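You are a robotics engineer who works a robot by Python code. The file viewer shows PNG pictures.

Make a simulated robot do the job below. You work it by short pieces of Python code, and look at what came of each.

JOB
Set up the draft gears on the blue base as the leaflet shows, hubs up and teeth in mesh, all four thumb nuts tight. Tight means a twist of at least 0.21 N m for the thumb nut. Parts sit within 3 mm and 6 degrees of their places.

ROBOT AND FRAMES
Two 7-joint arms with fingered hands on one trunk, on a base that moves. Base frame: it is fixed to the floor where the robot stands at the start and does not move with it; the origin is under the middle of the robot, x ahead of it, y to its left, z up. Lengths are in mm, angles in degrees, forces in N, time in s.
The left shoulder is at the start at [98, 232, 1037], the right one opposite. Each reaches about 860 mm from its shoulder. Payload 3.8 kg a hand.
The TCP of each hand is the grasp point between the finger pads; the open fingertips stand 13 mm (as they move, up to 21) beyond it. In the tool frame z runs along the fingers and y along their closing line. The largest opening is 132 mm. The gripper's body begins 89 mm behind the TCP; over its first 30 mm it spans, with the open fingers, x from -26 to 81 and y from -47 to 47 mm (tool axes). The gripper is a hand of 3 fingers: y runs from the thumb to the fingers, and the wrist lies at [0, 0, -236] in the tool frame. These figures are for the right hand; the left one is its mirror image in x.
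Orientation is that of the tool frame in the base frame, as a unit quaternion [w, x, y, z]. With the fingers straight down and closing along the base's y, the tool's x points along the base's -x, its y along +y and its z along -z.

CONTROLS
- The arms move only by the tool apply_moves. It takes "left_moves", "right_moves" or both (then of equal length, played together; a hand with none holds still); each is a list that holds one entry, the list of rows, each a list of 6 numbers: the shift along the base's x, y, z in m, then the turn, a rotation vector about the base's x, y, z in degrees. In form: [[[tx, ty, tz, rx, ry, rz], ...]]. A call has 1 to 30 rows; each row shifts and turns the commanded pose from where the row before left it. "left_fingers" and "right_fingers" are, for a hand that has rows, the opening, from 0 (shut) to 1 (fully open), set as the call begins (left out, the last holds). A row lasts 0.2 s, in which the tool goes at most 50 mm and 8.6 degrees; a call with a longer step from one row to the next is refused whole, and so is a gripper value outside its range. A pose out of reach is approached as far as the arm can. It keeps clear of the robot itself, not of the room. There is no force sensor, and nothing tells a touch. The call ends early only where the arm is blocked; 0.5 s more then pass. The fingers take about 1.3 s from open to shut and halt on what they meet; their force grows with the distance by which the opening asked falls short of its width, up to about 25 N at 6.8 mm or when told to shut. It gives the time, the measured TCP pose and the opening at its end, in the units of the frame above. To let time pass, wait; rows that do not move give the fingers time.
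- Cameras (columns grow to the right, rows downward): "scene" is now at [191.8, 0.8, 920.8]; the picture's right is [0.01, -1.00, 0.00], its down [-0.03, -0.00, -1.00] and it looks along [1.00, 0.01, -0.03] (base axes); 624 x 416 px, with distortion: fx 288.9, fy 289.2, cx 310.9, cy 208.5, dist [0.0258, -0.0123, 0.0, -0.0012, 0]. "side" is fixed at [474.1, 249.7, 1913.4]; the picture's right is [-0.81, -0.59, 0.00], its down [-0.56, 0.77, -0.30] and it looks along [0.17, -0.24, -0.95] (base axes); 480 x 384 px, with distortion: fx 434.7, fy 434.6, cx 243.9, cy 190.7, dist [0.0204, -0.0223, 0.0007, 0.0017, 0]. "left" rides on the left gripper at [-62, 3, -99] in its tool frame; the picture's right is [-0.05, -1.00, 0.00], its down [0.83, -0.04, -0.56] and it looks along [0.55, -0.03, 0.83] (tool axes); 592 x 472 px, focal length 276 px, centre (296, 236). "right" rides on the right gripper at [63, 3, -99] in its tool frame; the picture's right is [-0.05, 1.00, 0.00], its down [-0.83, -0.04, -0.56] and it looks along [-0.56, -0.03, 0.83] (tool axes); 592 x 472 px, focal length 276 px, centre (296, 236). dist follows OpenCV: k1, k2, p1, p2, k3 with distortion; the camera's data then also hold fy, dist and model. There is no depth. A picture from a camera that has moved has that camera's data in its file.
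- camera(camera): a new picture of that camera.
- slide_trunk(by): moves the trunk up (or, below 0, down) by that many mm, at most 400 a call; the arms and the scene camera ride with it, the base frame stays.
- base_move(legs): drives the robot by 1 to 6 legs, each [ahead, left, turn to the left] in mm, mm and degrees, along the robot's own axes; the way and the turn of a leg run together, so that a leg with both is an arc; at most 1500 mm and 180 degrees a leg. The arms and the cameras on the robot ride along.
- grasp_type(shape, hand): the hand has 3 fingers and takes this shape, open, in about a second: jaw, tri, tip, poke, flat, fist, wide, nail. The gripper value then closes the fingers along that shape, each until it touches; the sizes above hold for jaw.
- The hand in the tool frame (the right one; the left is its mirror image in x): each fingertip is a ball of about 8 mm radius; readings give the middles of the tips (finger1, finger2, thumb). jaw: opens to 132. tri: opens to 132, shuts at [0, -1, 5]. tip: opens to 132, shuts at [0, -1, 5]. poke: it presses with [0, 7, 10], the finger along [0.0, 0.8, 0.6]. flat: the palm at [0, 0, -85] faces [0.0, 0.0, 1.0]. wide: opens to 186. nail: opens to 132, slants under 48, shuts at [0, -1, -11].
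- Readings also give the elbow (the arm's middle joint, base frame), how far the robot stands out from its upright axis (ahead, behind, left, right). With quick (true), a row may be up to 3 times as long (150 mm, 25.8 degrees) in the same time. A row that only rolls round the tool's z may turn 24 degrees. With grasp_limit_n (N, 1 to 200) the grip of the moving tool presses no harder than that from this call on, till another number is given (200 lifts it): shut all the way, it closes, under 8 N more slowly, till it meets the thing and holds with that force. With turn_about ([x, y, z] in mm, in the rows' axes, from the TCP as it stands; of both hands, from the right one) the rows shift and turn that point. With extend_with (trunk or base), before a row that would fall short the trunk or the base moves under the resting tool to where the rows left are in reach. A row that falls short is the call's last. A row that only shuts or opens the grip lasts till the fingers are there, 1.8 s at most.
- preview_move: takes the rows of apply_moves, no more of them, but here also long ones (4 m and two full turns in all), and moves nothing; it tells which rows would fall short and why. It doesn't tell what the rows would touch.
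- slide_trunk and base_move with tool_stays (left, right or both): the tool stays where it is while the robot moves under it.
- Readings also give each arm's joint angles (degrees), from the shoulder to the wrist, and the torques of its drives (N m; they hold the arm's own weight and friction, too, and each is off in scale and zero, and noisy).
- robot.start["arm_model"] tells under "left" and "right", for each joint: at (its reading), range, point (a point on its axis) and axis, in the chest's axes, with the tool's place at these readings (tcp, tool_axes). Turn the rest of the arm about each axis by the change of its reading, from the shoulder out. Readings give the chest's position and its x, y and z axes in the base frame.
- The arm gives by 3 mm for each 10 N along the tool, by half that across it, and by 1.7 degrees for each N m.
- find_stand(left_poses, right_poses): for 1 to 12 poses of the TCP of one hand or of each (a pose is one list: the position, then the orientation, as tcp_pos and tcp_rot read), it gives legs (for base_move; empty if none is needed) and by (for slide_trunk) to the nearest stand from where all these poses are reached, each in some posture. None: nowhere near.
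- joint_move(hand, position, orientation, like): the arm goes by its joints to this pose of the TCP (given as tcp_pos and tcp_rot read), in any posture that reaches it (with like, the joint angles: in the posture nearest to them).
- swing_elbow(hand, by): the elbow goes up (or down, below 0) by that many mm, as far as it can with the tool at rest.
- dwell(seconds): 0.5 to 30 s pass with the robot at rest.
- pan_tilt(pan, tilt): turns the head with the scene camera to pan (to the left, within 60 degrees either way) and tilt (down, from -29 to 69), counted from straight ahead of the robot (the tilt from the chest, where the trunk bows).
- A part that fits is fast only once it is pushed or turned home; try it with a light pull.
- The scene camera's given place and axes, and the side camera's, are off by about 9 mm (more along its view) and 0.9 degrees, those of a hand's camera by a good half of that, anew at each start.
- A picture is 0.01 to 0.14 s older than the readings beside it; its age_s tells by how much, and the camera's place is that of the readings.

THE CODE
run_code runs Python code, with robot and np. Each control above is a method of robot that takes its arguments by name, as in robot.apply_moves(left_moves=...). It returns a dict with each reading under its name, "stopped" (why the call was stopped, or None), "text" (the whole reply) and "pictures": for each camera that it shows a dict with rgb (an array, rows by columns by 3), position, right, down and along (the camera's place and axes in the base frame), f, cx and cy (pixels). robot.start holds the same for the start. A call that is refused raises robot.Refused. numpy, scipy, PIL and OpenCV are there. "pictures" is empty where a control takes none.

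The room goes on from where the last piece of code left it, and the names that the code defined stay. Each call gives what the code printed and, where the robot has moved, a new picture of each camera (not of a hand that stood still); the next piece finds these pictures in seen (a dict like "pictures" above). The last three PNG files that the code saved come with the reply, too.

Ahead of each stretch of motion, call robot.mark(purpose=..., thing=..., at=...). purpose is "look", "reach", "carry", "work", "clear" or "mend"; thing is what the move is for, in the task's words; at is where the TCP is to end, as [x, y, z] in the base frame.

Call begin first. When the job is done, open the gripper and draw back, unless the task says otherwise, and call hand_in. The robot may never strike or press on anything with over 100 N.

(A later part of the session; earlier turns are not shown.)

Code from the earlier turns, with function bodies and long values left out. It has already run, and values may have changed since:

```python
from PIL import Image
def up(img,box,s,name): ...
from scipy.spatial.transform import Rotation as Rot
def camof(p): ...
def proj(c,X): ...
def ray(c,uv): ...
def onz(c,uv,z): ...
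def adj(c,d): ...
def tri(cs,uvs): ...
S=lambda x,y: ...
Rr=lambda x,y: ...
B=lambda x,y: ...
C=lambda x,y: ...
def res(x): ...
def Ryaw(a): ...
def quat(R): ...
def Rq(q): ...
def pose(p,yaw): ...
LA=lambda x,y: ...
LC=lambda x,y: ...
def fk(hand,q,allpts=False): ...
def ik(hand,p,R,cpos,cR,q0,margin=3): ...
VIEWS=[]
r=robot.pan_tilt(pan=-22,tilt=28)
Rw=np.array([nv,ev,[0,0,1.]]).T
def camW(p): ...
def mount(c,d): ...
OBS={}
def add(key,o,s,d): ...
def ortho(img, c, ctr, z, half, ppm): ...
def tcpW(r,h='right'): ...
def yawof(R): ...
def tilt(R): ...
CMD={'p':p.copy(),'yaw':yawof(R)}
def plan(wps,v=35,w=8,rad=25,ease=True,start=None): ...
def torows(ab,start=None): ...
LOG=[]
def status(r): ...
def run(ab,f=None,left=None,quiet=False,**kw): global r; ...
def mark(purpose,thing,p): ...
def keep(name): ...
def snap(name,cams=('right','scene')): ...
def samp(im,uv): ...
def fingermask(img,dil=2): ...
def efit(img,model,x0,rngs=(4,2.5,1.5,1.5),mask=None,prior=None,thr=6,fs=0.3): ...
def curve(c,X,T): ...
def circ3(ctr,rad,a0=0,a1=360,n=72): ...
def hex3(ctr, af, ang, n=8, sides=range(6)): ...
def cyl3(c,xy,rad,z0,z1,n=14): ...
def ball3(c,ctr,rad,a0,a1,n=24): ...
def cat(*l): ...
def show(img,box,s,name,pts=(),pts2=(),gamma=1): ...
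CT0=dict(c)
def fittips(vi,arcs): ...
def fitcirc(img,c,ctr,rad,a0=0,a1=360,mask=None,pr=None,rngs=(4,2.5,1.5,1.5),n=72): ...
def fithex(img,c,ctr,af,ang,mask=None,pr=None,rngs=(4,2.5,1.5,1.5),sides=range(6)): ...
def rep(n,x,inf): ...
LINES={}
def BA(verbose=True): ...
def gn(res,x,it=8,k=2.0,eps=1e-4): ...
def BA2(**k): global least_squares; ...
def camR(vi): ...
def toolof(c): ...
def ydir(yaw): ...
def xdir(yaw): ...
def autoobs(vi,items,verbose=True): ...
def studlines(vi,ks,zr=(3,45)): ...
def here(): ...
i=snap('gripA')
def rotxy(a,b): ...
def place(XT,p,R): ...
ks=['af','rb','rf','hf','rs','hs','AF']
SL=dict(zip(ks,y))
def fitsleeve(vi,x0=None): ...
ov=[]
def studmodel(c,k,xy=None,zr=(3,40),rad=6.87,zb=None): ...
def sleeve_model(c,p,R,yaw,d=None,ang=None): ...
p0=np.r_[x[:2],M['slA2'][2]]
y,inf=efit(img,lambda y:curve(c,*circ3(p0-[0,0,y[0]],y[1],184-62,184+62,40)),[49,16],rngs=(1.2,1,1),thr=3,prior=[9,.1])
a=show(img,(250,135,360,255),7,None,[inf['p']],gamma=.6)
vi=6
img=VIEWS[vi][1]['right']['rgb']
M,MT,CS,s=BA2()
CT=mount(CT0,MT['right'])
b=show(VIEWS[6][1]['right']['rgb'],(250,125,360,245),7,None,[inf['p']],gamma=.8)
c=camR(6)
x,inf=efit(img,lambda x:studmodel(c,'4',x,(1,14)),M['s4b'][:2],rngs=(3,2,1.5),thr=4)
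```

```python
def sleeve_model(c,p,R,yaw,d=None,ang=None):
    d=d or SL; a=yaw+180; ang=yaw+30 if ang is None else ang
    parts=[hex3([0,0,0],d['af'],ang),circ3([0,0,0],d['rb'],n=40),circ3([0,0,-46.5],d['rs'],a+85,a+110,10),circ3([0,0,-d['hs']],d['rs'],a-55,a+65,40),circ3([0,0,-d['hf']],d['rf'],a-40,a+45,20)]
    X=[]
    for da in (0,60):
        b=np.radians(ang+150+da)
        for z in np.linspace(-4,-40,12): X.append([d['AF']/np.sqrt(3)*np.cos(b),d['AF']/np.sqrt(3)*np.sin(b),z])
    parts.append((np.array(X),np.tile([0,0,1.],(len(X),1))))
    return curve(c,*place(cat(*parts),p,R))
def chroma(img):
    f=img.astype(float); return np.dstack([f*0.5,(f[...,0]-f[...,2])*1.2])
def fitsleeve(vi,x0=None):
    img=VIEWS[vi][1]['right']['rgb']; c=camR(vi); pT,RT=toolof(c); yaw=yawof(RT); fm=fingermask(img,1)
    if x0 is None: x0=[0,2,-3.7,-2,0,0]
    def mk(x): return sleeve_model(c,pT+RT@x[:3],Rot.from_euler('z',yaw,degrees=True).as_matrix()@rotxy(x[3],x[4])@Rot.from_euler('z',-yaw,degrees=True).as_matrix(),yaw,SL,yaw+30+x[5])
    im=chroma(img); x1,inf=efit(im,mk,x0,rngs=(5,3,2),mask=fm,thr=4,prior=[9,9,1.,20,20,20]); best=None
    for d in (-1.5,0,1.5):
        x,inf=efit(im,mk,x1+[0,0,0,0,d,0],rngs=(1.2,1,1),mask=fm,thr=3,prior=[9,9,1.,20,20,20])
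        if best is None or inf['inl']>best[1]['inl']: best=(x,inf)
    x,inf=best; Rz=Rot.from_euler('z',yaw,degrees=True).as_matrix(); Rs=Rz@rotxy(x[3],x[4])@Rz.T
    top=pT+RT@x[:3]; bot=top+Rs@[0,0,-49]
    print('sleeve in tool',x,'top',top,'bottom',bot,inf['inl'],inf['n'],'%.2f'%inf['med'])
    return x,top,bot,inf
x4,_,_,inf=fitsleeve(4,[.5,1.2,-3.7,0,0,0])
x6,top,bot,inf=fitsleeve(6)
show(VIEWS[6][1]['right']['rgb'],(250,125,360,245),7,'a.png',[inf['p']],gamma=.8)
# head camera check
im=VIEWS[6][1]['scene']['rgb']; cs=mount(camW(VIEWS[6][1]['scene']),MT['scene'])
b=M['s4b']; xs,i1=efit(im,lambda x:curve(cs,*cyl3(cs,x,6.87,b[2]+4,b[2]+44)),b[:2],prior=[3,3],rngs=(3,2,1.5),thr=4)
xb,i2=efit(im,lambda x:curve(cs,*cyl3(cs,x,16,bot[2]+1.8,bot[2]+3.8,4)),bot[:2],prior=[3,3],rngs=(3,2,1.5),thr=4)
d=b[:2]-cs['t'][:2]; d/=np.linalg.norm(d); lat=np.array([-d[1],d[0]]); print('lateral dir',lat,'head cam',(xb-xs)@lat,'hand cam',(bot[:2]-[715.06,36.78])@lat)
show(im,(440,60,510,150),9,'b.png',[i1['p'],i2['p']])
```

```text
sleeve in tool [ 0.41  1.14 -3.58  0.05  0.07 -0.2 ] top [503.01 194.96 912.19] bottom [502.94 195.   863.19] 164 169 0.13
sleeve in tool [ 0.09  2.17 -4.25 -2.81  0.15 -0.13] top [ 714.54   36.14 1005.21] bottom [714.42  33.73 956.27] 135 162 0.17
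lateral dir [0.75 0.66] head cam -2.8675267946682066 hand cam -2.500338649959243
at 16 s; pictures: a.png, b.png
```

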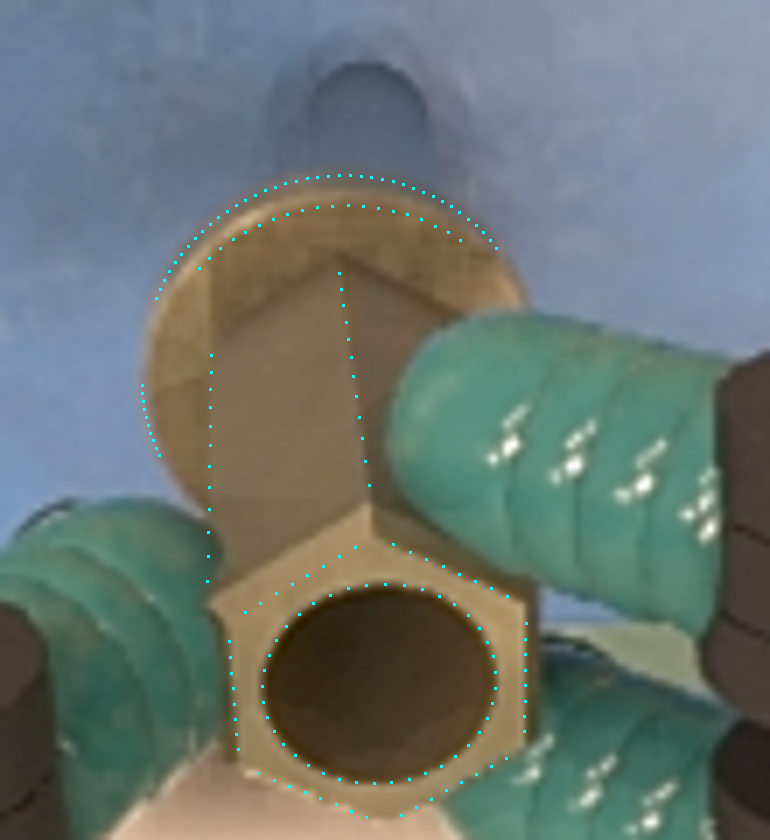

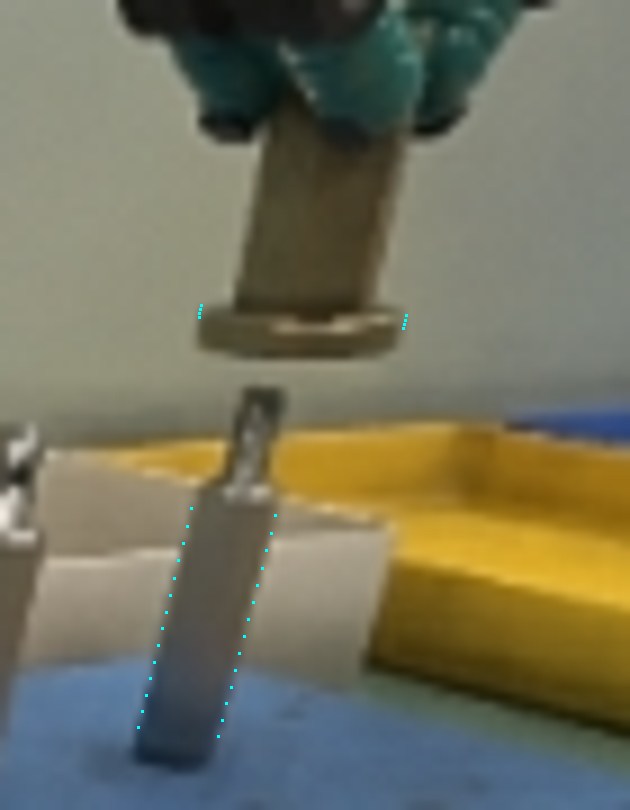

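```python
CMD['t']=np.zeros(2)
def here(): return np.r_[CMD['p'],CMD['yaw'],CMD['t']]
def six(a):
    a=np.array(a,float); return np.r_[a,np.zeros(6-len(a))]
def Rof(a): return rotxy(a[4],a[5])@Ryaw(a[3])
def plan(wps,v=35,w=8,rad=25,ease=True,start=None):
    s0=here() if start is None else six(start)
    pts=[s0]+[six(a) for a in wps]; sc=np.array([1/v,1/v,1/v,1/w,1/w,1/w])
    dense=[pts[0]]
    for i in range(1,len(pts)-1):
        a,b,c=pts[i-1:i+2]; la=np.linalg.norm((b-a)[:3]); lc=np.linalg.norm((c-b)[:3])
        ra=min(rad/max(la,1e-6),.5); rc=min(rad/max(lc,1e-6),.5)
        p0=b+(a-b)*ra; p2=b+(c-b)*rc
        dense+=[(1-t)**2*p0+2*t*(1-t)*b+t*t*p2 for t in np.linspace(0,1,9)]
    dense.append(pts[-1]); dense=np.array(dense); d=np.diff(dense,axis=0)*sc
    L=np.r_[0,np.cumsum(np.maximum(np.linalg.norm(d[:,:3],axis=1),np.linalg.norm(d[:,3:],axis=1))+1e-9)]
    if ease and L[-1]>1.2:
        n=int(np.ceil(L[-1]+1.3)); wt=np.ones(n); wt[0]=.55; wt[-1]=.35
        if n>3: wt[-2]=.8
        u=np.cumsum(wt)/wt.sum()*L[-1]
    else:
        n=max(1,int(np.ceil(L[-1]-1e-6))); u=np.arange(1,n+1)/n*L[-1]
    return np.array([np.interp(u,L,dense[:,k]) for k in range(6)]).T
def torows(ab,start=None):
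    a=here() if start is None else six(start); rows=[]
    for b in ab:
        b=six(b); rv=np.degrees(Rot.from_matrix(Rof(b)@Rof(a).T).as_rotvec())
        rows.append([*(float(x) for x in Rw@(b-a)[:3]/1000),*(float(x) for x in Rw@rv)]); a=b
    return rows
def status(r):
    p,R=tcpW(r); dr=np.degrees(Rot.from_matrix(R@Rof(here()).T).as_rotvec())
    print('t',r['time_s'],'stopped',r['stopped'],'| cmd',here(),'| err',p-CMD['p'],'rot err',dr,'| w',r['right_width'],r['right_fingertips'],'\n  q',r['right_joint angles'],'tq',r['right_joint torques'],'chest z',r['chest position'][2])
def run(ab,f=None,left=None,quiet=False,**kw):
    global r
    ab=np.array([six(a) for a in ab])
    for i in range(0,len(ab),30):
        part=ab[i:i+30]; a=dict(right_moves=[torows(part)],**kw)
        if f is not None: a['right_fingers']=float(f)
        if left is not None: a['left_moves']=[left]
        r=robot.apply_moves(**a)
        CMD['p']=part[-1,:3].copy(); CMD['yaw']=float(part[-1,3]); CMD['t']=part[-1,4:].copy()
        LOG.append((here(),{k:v for k,v in r.items() if k!='pictures'}))
        if r['stopped']: print('STOPPED',r['text']); break
    if not quiet: status(r)
    return r
def align(vi,pt,target,dtilt=(0,0),dyaw=0):
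    """new command so that point pt (as measured in view vi) comes to target, the tool turned by dtilt, dyaw"""
    pT,_=toolof(camR(vi)); a=here(); b=a+np.r_[0,0,0,dyaw,dtilt]
    D=Rof(b)@Rof(a).T; b[:3]=a[:3]+np.array(target)-(pT+D@(pt-pT)); return b
def righting(top,bot):
    d=(top-bot)/np.linalg.norm(top-bot); rv=np.cross(d,[0,0,1.]); return np.degrees(rv[:2])
bot2=bot+[-0.3,0,0]
b=align(6,bot2,[715.06,36.78,937],righting(top,bot)); print(b)
mark('carry','brass sleeve',b)
run(plan([b+[0,0,14,0,0,0],b],v=8,w=2,rad=4))
i=snap('onS4')
def fitstuds(vi,spec,verbose=True):
    img=VIEWS[vi][1]['right']['rgb']; c=camR(vi); fm=fingermask(img); out={}
    for k,zr in spec.items():
        x,inf=efit(img,lambda x:studmodel(c,k,x,zr),M['s'+k+'b'][:2],rngs=(3,2,1.5),thr=4,mask=fm); out[k]=(x,inf)
        if verbose: print('stud',k,x,x-M['s'+k+'b'][:2],inf['inl'],inf['n'])
    return out
x7,top,bot,inf=fitsleeve(i,[0.1,2.2,-4.2,0,0,0]); o=fitstuds(i,{'4':(0,2),'3':(2,40),'2':(2,25)})
show(VIEWS[i][1]['right']['rgb'],(240,100,520,260),5,'a.png',[inf['p']]+[a[1]['p'] for a in o.values()],gamma=.8)
```

```text
[715.34  35.   980.69   0.     2.81  -0.14]
t 17.8 stopped None | cmd [715.34  35.   980.69   0.     2.81  -0.14] | err [ 0.74 -0.14  0.51] rot err [-0.12  0.15  0.23] | w 12.1 [[11.2, 11.2, 5.4], [-12.0, 13.2, 4.9], [0.1, -13.8, 3.4]] 
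  q [92.4, 72.3, -66.9, 57.0, 96.2, -94.4, -83.7] tq [15.06, 7.25, 6.41, 0.35, 0.13, 0.14, -0.09] chest z 1151.5
sleeve in tool [ 0.01  2.17 -4.2   0.13 -0.74  0.11] top [715.94  36.88 985.77] bottom [716.58  37.   936.78] 144 158 0.17
stud 4 [715.17  36.56] [0.05 0.09] 20 20
stud 3 [697.39 106.41] [ 0.18 -0.31] 38 38
stud 2 [727.71 169.27] [ 0.28 -0.19] 28 28
at 18 s; pictures: scene, right, side, a.png
```

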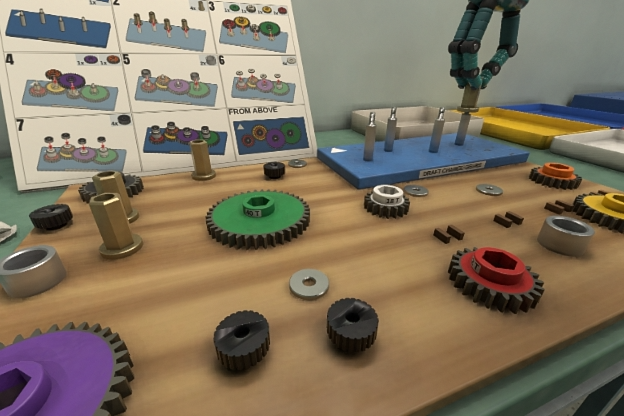

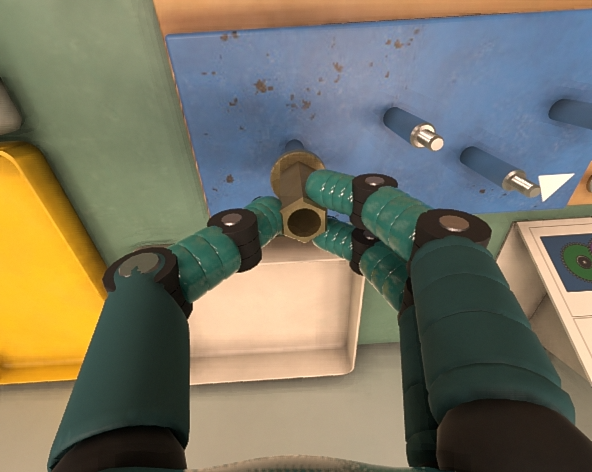

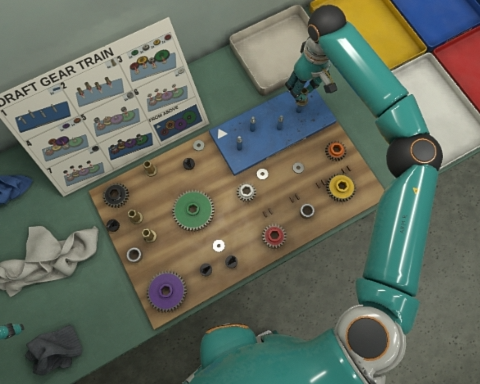

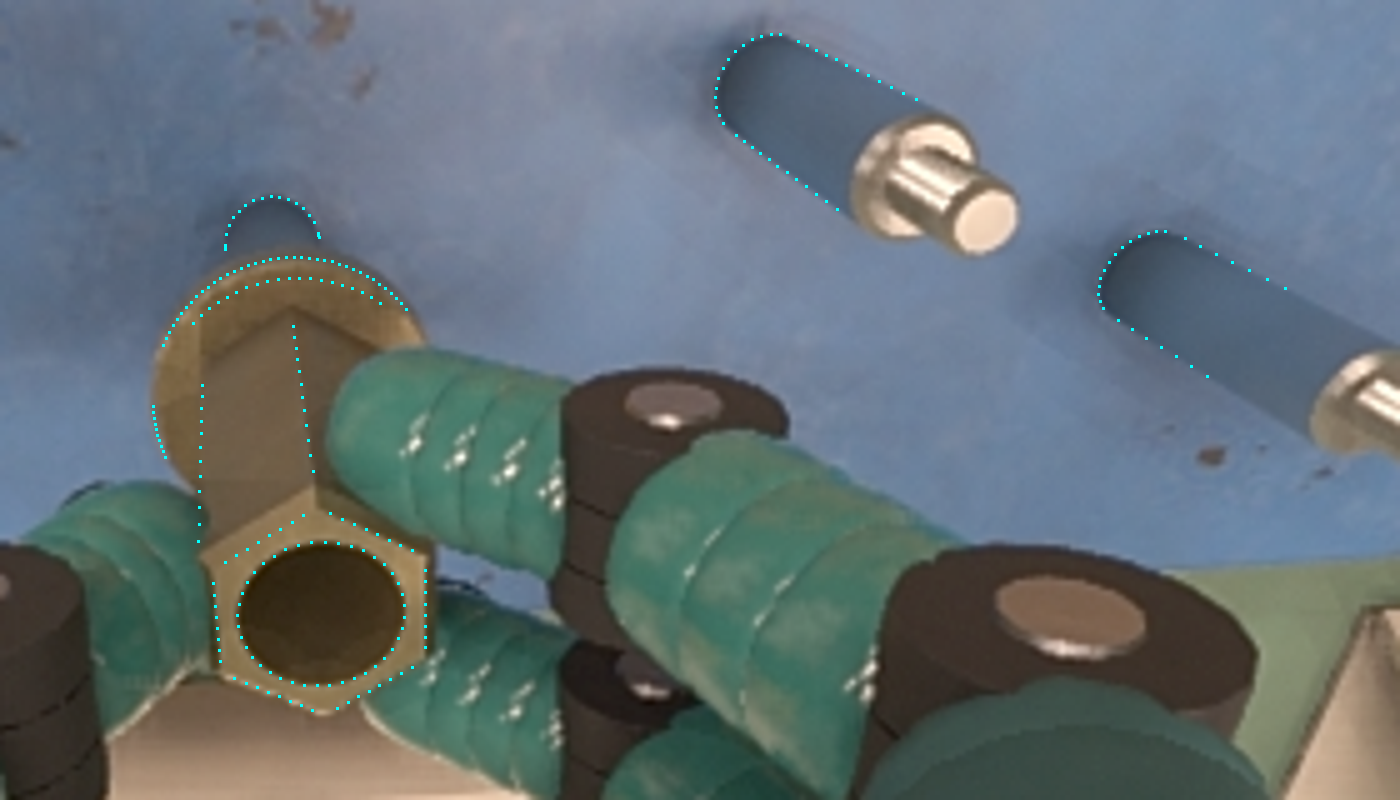

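```python
for vi in (4,5,6,7):
    im=VIEWS[vi][1]['right']['rgb'].astype(int); print(vi)
    for v in range(146,160): print('  ',v,im[v,296:301].mean(0).astype(int),end='')
    print()
ims=[np.array(show(VIEWS[vi][1]['right']['rgb'],(265,135,335,200),7,None,gamma=.8)) for vi in (4,6,7)]
Image.fromarray(np.hstack(ims)).save('a.png')
print(proj(camR(4),[[502.94-15.97,195,863.0],[502.94-15.38,195,868.5]]))
```

```text
4
   146 [81 55 34]   147 [81 56 34]   148 [81 57 35]   149 [63 40 19]   150 [60 38 17]   151 [62 42 20]   152 [78 61 39]   153 [77 61 38]   154 [69 52 30]   155 [67 49 27]   156 [79 61 38]   157 [77 58 36]   158 [76 58 35]   159 [77 59 36]
5
   146 [81 56 34]   147 [81 56 35]   148 [82 58 36]   149 [62 40 18]   150 [62 41 19]   151 [66 49 26]   152 [76 61 38]   153 [72 56 33]   154 [76 58 35]   155 [74 56 33]   156 [72 54 32]   157 [71 52 31]   158 [70 51 30]   159 [68 51 30]
6
   146 [69 80 99]   147 [71 80 98]   148 [74 80 93]   149 [81 81 85]   150 [86 81 75]   151 [92 81 66]   152 [117  99  75]   153 [118  95  65]   154 [105  80  50]   155 [100  75  45]   156 [106  82  52]   157 [103  79  50]   158 [101  77  48]   159 [103  79  52]
7
   146 [54 64 78]   147 [58 67 79]   148 [62 68 76]   149 [70 70 72]   150 [74 69 63]   151 [79 69 55]   152 [107  91  68]   153 [108  87  59]   154 [95 73 44]   155 [92 68 41]   156 [98 74 47]   157 [94 71 44]   158 [92 70 43]   159 [93 71 45]
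[[302.04 148.89]
 [302.1  153.19]]
at 18 s; pictures: a.png
```

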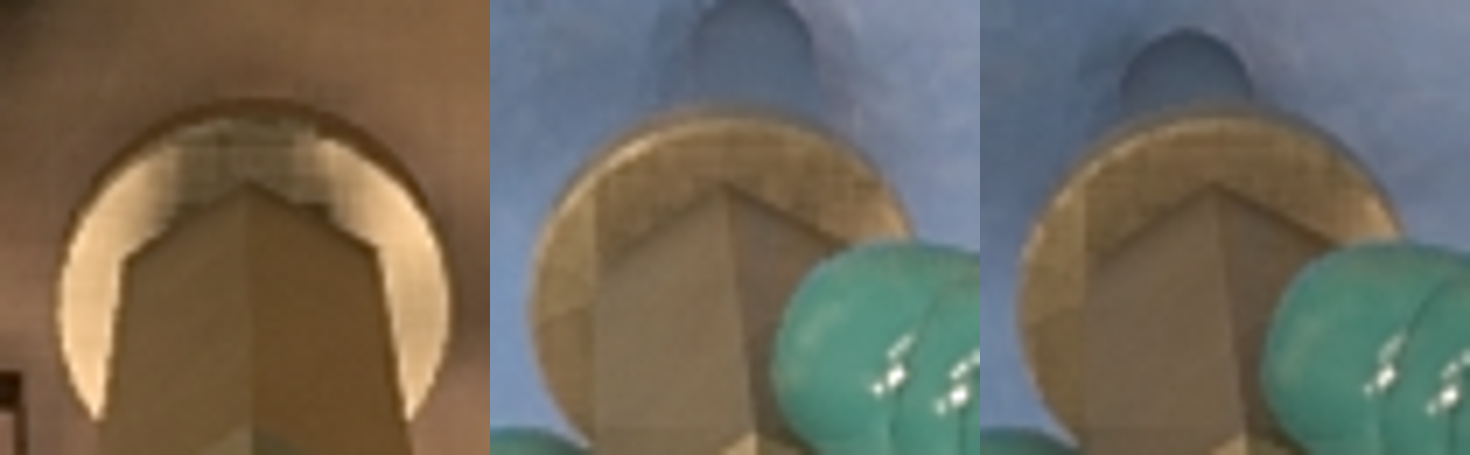

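```python
def sleeve_model(c,p,R,yaw,d=None,ang=None):
    d=d or SL; a=yaw+180; ang=yaw+30 if ang is None else ang
    parts=[hex3([0,0,0],d['af'],ang),circ3([0,0,0],d['rb'],n=40),circ3([0,0,-d['hf']],d['rf'],a-55,a+110,44),hex3([0,0,-d['hh']],d['AF'],ang,n=12,sides=(2,3))]
    X=[]
    for da in (0,60):
        b=np.radians(ang+150+da)
        for z in np.linspace(-4,-40,12): X.append([d['AF']/np.sqrt(3)*np.cos(b),d['AF']/np.sqrt(3)*np.sin(b),z])
    parts.append((np.array(X),np.tile([0,0,1.],(len(X),1))))
    return curve(c,*place(cat(*parts),p,R))
def lum(img): return (img.astype(float)@[.3,.59,.11])[...,None]*1.7
img=VIEWS[4][1]['right']['rgb']; c=camR(4); x,_=fithex(lum(img),c,M['slA2'],17.7,34,rngs=(2,1.5)); p0=np.r_[x[:2],M['slA2'][2]]
SL.update(hh=44,hf=44.6,rf=15.6); ks=['af','rb','rf','hf','hh','AF']
y,inf=efit(lum(img),lambda y:sleeve_model(c,p0,np.eye(3),4,dict(zip(ks,y)),x[3]),[SL[k] for k in ks],rngs=(1.5,1,1),thr=3); print(y,inf['inl'],inf['n']); SL.update(zip(ks,y))
def fitsleeve(vi,x0=None):
    img=VIEWS[vi][1]['right']['rgb']; c=camR(vi); pT,RT=toolof(c); yaw=yawof(RT); fm=fingermask(img,1)
    if x0 is None: x0=[0,2,-3.7,-2,0,0]
    Rz=Rot.from_euler('z',yaw,degrees=True).as_matrix()
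    def mk(x): return sleeve_model(c,pT+RT@x[:3],Rz@rotxy(x[3],x[4])@Rz.T,yaw,SL,yaw+30+x[5])
    im=lum(img); x1,inf=efit(im,mk,x0,rngs=(5,3,2),mask=fm,thr=3,prior=[9,9,1.,20,20,20]); best=None
    for d in (-1.5,0,1.5):
        x,inf=efit(im,mk,x1+[0,0,0,0,d,0],rngs=(1.2,1,1),mask=fm,thr=3,prior=[9,9,1.,20,20,20])
        if best is None or inf['inl']>best[1]['inl']: best=(x,inf)
    x,inf=best; top=pT+RT@x[:3]; bot=top+Rz@rotxy(x[3],x[4])@Rz.T@[0,0,-49.4]
    print('sleeve in tool',x,'top',top,'bottom',bot,inf['inl'],inf['n'],'%.2f'%inf['med'])
    return x,top,bot,inf
for vi in (4,6): fitsleeve(vi)
x7,top,bot,inf=fitsleeve(7,[0.1,2.2,-4.2,0,0,0])
d=np.array([715.25,36.5])-bot[:2]; print(d)
assert np.abs(d).max()<1
a=here()+np.r_[d,-2,0,0,0]
mark('carry','brass sleeve',a-[0,0,52,0,0,0])
run(plan([a,a-[0,0,11,0,0,0]],v=3,rad=1,ease=False))
i=snap('inS4'); x,top,bot,inf=fitsleeve(i,x7)
```

```text
[17.62  7.04 15.34 44.13 43.78 19.84] 166 174
sleeve in tool [ 0.6   1.14 -3.9   0.05  0.05  0.08] top [502.81 194.95 912.52] bottom [502.77 195.   863.12] 166 174 0.13
sleeve in tool [ 0.33  2.17 -4.67 -2.72  0.57  0.12] top [ 714.29   36.14 1005.63] bottom [713.81  33.8  956.28] 154 161 0.17
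sleeve in tool [ 0.45  2.17 -4.88  0.13  0.66  0.14] top [715.51  36.86 986.46] bottom [714.93  36.97 937.06] 140 161 0.18
[ 0.32 -0.47]
t 19.1 stopped None | cmd [715.66  34.54 967.69   0.     2.81  -0.14] | err [ 1.09 -2.01  0.51] rot err [-0.12  0.15  0.23] | w 11.0 [[11.2, 11.2, 5.4], [-12.0, 13.2, 4.9], [0.1, -13.8, 3.4]] 
  q [90.9, 72.1, -66.7, 57.3, 96.1, -93.0, -83.8] tq [15.28, 7.67, 6.71, 0.36, 0.13, 0.08, -0.16] chest z 1151.5
sleeve in tool [ 0.62  1.81 -4.99  1.04  0.9   0.32] top [715.45  35.79 973.13] bottom [714.67  36.69 923.74] 130 164 0.19
at 19 s; pictures: scene, right, side
```

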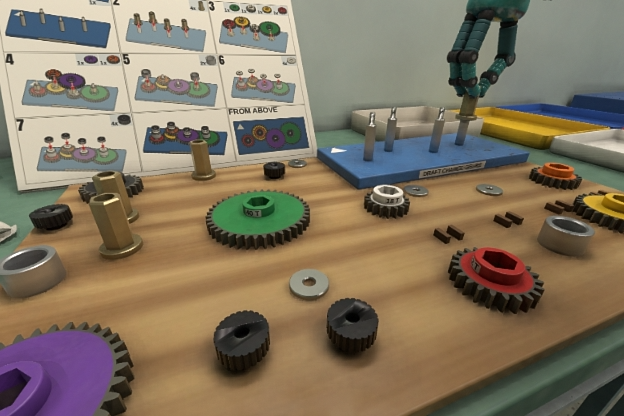

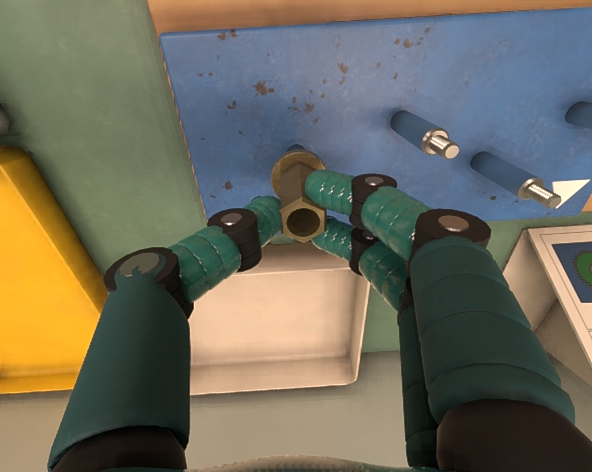

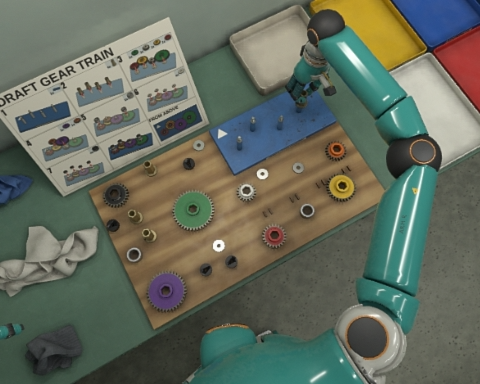

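```python
print(toolof(camR(8))[0]-CMD['p']); o=fitstuds(8,{'3':(2,40),'2':(2,25)})
a=here()+[0,0.4,-41.4,0,0,0]
mark('carry','brass sleeve',a)
run(plan([here()+[0,.4,-8,0,0,0],a],v=9,rad=2))
i=snap('downS4'); x,top,bot,inf=fitsleeve(i,x); print(toolof(camR(i))[0]-CMD['p'])
show(VIEWS[i][1]['right']['rgb'],(220,120,400,270),7,'a.png',[inf['p']],gamma=.8)
```

```text
[ 0.41 -0.31  0.37]
stud 3 [697.19 106.38] [-0.02 -0.34] 38 38
stud 2 [727.27 168.81] [-0.16 -0.66] 28 28
t 20.6 stopped None | cmd [715.66  34.94 926.29   0.     2.81  -0.14] | err [1.11 0.59 0.91] rot err [ 0.07 -0.16  0.34] | w 11.1 [[11.2, 11.2, 5.4], [-11.4, 11.4, 5.1], [0.1, -13.8, 3.4]] 
  q [89.1, 72.8, -70.5, 59.7, 98.2, -87.1, -83.1] tq [14.73, 7.6, 6.94, 0.22, 0.37, 0.32, -0.17] chest z 1146.9
sleeve in tool [ 0.63  1.81 -4.8  -0.24  0.84 -0.49] top [715.6   36.86 931.97] bottom [714.88  36.65 882.57] 142 170 0.21
[0.59 0.35 0.8 ]
at 21 s; pictures: scene, right, side, a.png
```

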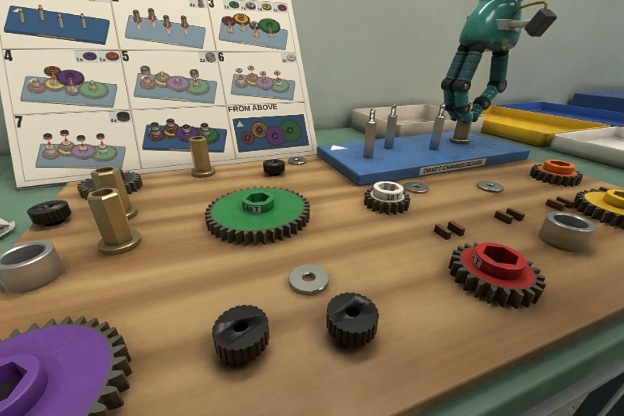

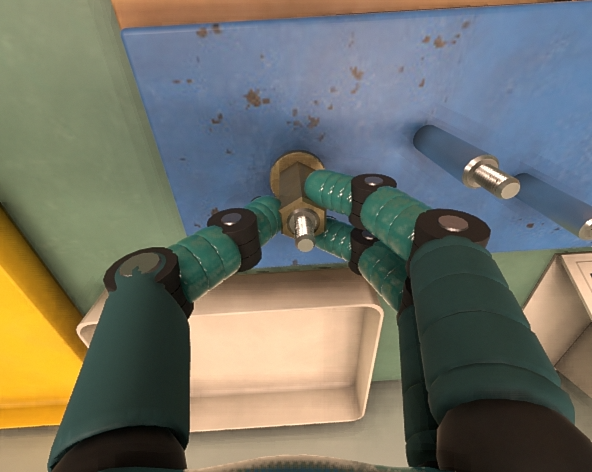

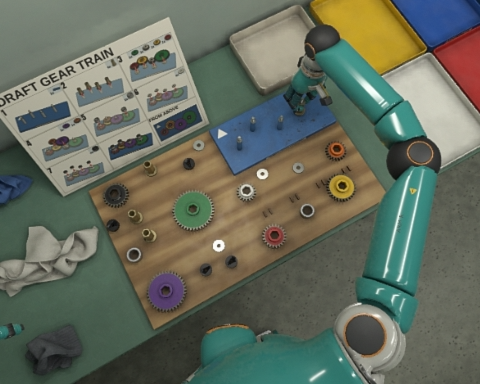

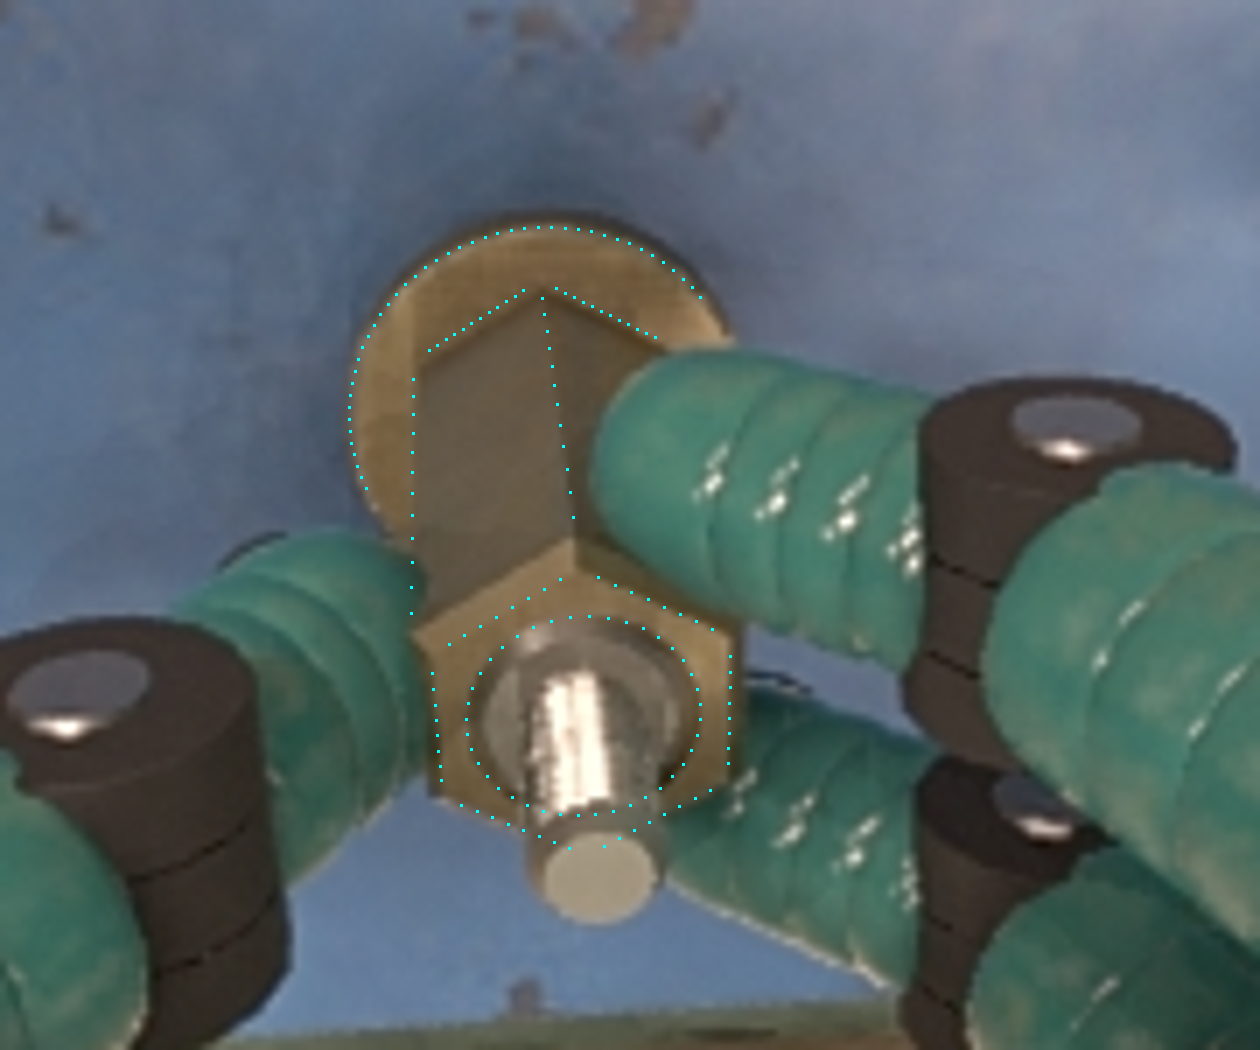

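```python
SLANG={'4':29.6}
mark('clear','brass sleeve',here()+[0,0,45,0,0,0])
run([here()],f=0.27,quiet=True)
tgt=[*(M['slB'][:2]-[.6,1.2]),936,13]
mark('reach','brass sleeve',tgt)
ab=plan([here()+[0,0,52,0,0,0],[735,300,985,8],[tgt[0],tgt[1]-10,965,13],tgt],v=42,rad=30)
pv=robot.preview_move(right_moves=[torows(ab)]); print(pv['text'][:200])
assert 'every row is in reach' in pv['text']
run(ab)
def standing_sleeve(vi,name,ang0):
    img=VIEWS[vi][1]['right']['rgb']; c=camR(vi); pT,RT=toolof(c); yaw=yawof(RT); fm=fingermask(img,1); z=M['slA2'][2]; im=lum(img)
    x,inf=fitcirc(im,c,[*M[name][:2],z],7.05,mask=fm,pr=.05,rngs=(7,4,2,1.5)); best=None
    for d in (-20,-10,0,10,20):
        y,inf=efit(im,lambda y:sleeve_model(c,np.r_[y[:2],z],np.eye(3),yaw,SL,y[2]),[x[0],x[1],ang0+d],rngs=(2.5,1.5,1),mask=fm,thr=3)
        if best is None or inf['inl']>best[1]['inl']: best=(y,inf)
    y,inf=best; print(name,y,'moved',y[:2]-M[name][:2],inf['inl'],inf['n'],'tool off',pT-CMD['p'])
    u=proj(c,[*y[:2],z])[0]; show(img,(u[0]-70,u[1]-70,u[0]+70,u[1]+50),7,'a.png',[inf['p']],gamma=.8)
    return y,pT-CMD['p']
i=snap('hoverB'); y,off=standing_sleeve(i,'slB',43)
```

```text
every row is in reach
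right fingertips at the last pose, as now bent (base frame): [[872.0, 110.0, 932.0], [895.0, 104.0, 932.0], [873.0, 56.0, 933.0]]
t 24.9 stopped None | cmd [758.64 449.5  936.    13.     0.     0.  ] | err [-0.05 -0.99 -0.1 ] rot err [ 0.04 -0.11  0.24] | w 36.4 [[11.2, 26.1, 5.2], [-11.8, 26.0, 5.0], [0.2, -27.1, 3.2]] 
  q [105.9, 24.6, -72.5, 44.5, 89.8, -91.2, -61.0] tq [18.88, 5.51, 5.69, 0.53, 0.17, 0.17, -0.16] chest z 1149.0
slB [758.71 450.74  42.64] moved [-0.53  0.04] 147 175 tool off [ 0.23 -0.82  0.11]
at 25 s; pictures: scene, right, side, a.png
```

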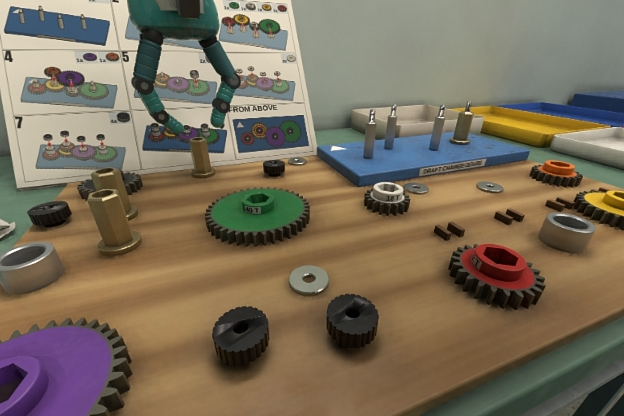

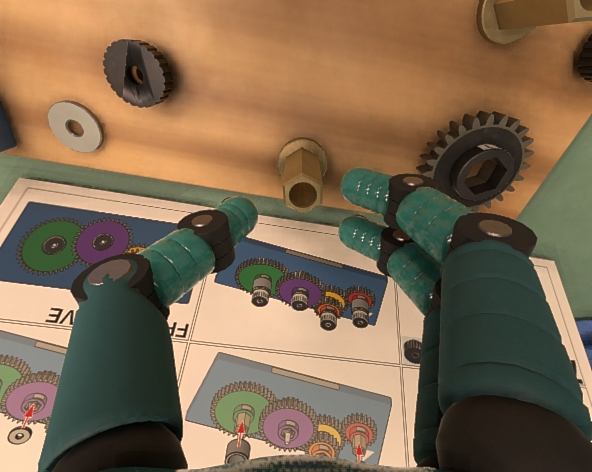

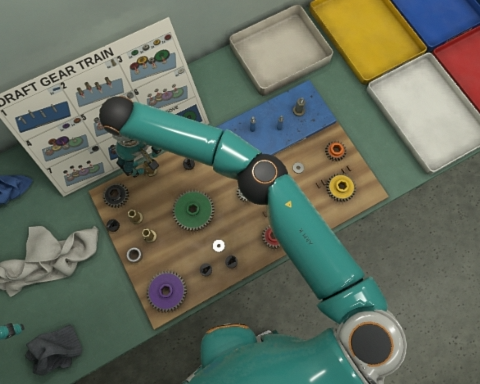

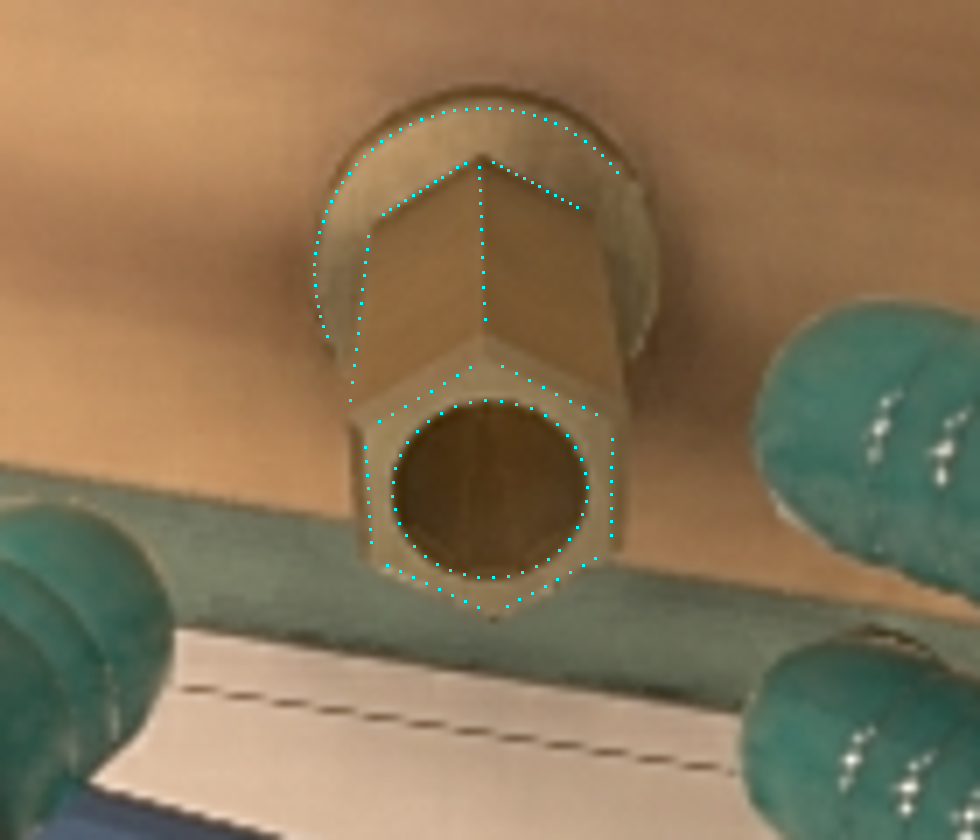

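```python
print('elbow',Rw.T@np.array(r['right_elbow']))
def pick_sleeve(y,off,stud,via):
    yaw=y[2]-30; yaw=(yaw-CMD['yaw']+30)%60-30+CMD['yaw']
    g=np.r_[y[:2],908.7]-1.2*ydir(yaw)-0.3*xdir(yaw)-off
    mark('reach','brass sleeve',g)
    run(plan([[*g,yaw]],v=14),quiet=True)
    run([here()],f=0,grasp_limit_n=10)
    assert 9<r['right_width']<22
    i=snap('grip'); fitsleeve(i,[.3,1.2,-3.9,0,0,0])
    tgt=np.r_[M['s'+stud+'b'][:2]-[0.2,1.2],998,0]
    mark('carry','brass sleeve',tgt)
    run(plan([here()+[0,0,60,0,0,0]]+via+[tgt],v=36,rad=30)); print('elbow',Rw.T@np.array(r['right_elbow']))
    return snap('over'+stud)
i=pick_sleeve(y,off,'3',[[725,330,1006,8],[700,150,1006,0]])
x,top,bot,inf=fitsleeve(i,[.3,1.5,-4,-1,0,0]); o=fitstuds(i,{'3':(1,14),'2':(2,40),'1':(2,40)})
show(VIEWS[i][1]['right']['rgb'],(240,100,520,260),5,'a.png',[inf['p']]+[a[1]['p'] for a in o.values()],gamma=.8)
```

```text
elbow [ 518.19  270.06 1166.  ]
t 27.6 stopped None | cmd [759.04 450.45 908.59  12.64   0.     0.  ] | err [ 1.53 -1.23  0.91] rot err [ 0.18 -0.18  0.15] | w 13.0 [[12.2, 13.8, 5.1], [-11.8, 13.9, 5.0], [-0.6, -14.2, 4.2]] 
  q [103.6, 23.6, -72.7, 44.1, 88.5, -88.9, -60.6] tq [19.19, 5.81, 5.53, 0.76, 0.1, 0.05, -0.12] chest z 1149.0
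sleeve in tool [ 1.39  2.27 -5.57 -0.73  0.57 -0.06] top [757.68 451.43 914.61] bottom [757.35 450.7  865.22] 139 171 0.22
t 30.7 stopped None | cmd [697.01 105.52 998.     0.     0.     0.  ] | err [-0.68 -2.89  0.9 ] rot err [ 0.27 -0.17  0.01] | w 12.2 [[12.2, 13.8, 5.1], [-11.8, 13.9, 5.0], [-0.6, -14.2, 4.2]] 
  q [96.5, 75.3, -69.0, 75.2, 97.4, -94.9, -67.3] tq [14.85, 5.85, 7.17, 0.12, 0.0, 0.0, -0.1] chest z 1147.9
elbow [ 410.24   16.17 1205.1 ]
sleeve in tool [ 1.13  2.48 -5.06 -1.01  1.03 -0.27] top [ 694.79  105.31 1004.68] bottom [693.91 104.44 955.3 ] 146 169 0.20
stud 3 [697.78 107.14] [0.57 0.42] 20 21
stud 2 [728.39 169.71] [0.96 0.25] 15 20
stud 1 [698.71 224.96] [0.53 0.66] 38 38
at 31 s; pictures: scene, right, side, a.png
```

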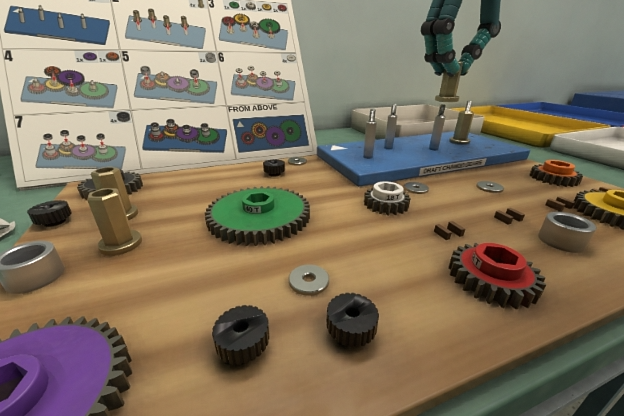

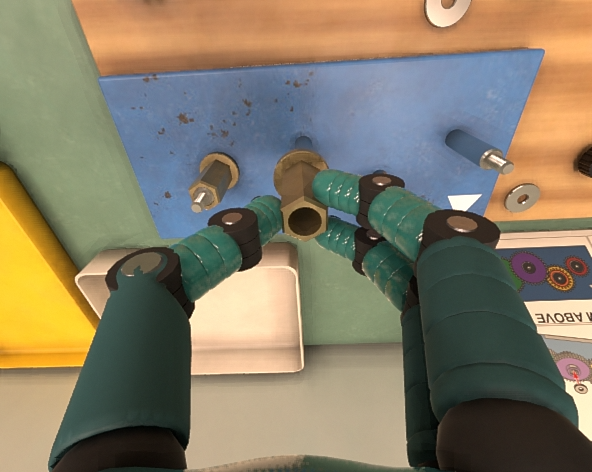

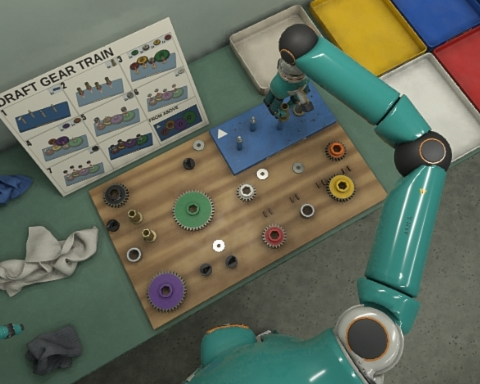

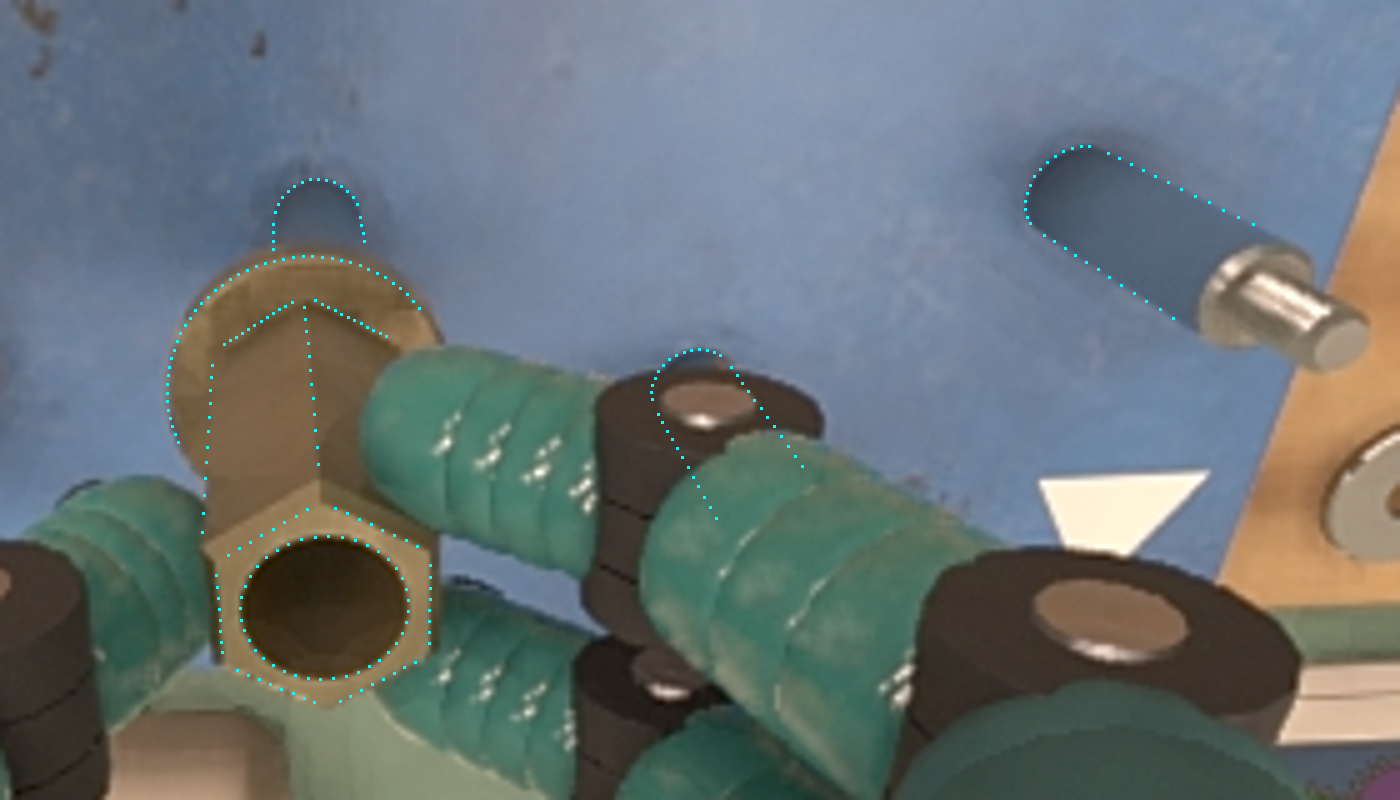

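```python
def fitsleeve(vi,x0=None,zt=-3.8):
    img=VIEWS[vi][1]['right']['rgb']; c=camR(vi); pT,RT=toolof(c); yaw=yawof(RT); fm=fingermask(img,1)
    x0=np.array([0.3,2,-3.7,-1,0,0] if x0 is None else x0,float)[[0,1,3,4,5]]
    Rz=Rot.from_euler('z',yaw,degrees=True).as_matrix()
    def mk(x): return sleeve_model(c,pT+RT@[x[0],x[1],zt],Rz@rotxy(x[2],x[3])@Rz.T,yaw,SL,yaw+30+x[4])
    im=lum(img); x1,inf=efit(im,mk,x0,rngs=(5,3,2),mask=fm,thr=3); best=None
    for d in (-1.5,0,1.5):
        x,inf=efit(im,mk,x1+[0,0,0,d,0],rngs=(1.2,1,1),mask=fm,thr=3)
        if best is None or inf['inl']>best[1]['inl']: best=(x,inf)
    x,inf=best; x=np.r_[x[:2],zt,x[2:]]; top=pT+RT@x[:3]; bot=top+Rz@rotxy(x[3],x[4])@Rz.T@[0,0,-49.4]
    print('sleeve in tool',x,'top',top,'bottom',bot,inf['inl'],inf['n'],'%.2f'%inf['med'],'tool off',pT-VIEWS[vi][3])
    return x,top,bot,inf
fitsleeve(9,zt=-4.4); fitsleeve(11)
x,top,bot,inf=fitsleeve(12)
def lower_over(i,top,bot,sxy,stud,spec):
    b=align(i,bot,[*sxy,936.5],righting(top,bot)); print(b)
    mark('carry','brass sleeve',b)
    run(plan([b+[0,0,14,0,0,0],b],v=8,w=2,rad=4))
    j=snap('on'+stud); x,top,bot,inf=fitsleeve(j); o=fitstuds(j,spec)
    show(VIEWS[j][1]['right']['rgb'],(240,100,520,260),5,'a.png',[inf['p']]+[a[1]['p'] for a in o.values()],gamma=.8)
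    return j,x,top,bot,o
j,x,top,bot,o=lower_over(12,top,bot,o['3'][0],'3',{'3':(0,2),'1':(2,40)})
```

```text
sleeve in tool [ 0.41  1.8  -4.4  -0.29  0.96 -0.46] top [715.81  36.87 931.56] bottom [714.99  36.62 882.17] 144 169 0.22 tool off [0.59 0.35 0.8 ]
sleeve in tool [ 0.49  2.23 -3.8  -0.82  1.12 -0.18] top [758.56 451.6  912.85] bottom [757.78 450.7  863.46] 129 172 0.25 tool off [ 0.51 -0.9   0.45]
sleeve in tool [ 0.41  2.49 -3.8  -1.02  0.64 -0.23] top [ 695.52  105.33 1003.42] bottom [694.97 104.45 954.03] 142 166 0.23 tool off [-1.08 -2.67  1.61]
[699.31 107.4  980.44   0.     1.02  -0.64]
t 31.8 stopped None | cmd [699.31 107.4  980.44   0.     1.02  -0.64] | err [-0.47 -0.49  0.26] rot err [ 0.03  0.17 -0.1 ] | w 12.2 [[12.2, 13.8, 5.1], [-11.8, 13.9, 5.0], [-0.6, -14.2, 4.2]] 
  q [94.4, 74.8, -68.8, 75.4, 97.2, -92.5, -67.2] tq [14.53, 6.7, 7.35, -0.27, 0.14, 0.15, -0.17] chest z 1147.9
sleeve in tool [ 0.42  2.48 -3.8  -0.13  0.35 -0.37] top [699.64 108.56 984.75] bottom [699.34 108.45 935.35] 135 162 0.26 tool off [ 0.79 -1.24  0.47]
stud 3 [698.25 106.39] [ 1.04 -0.33] 20 20
stud 1 [699.17 223.77] [ 0.99 -0.54] 38 38
at 32 s; pictures: scene, right, side, a.png
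```

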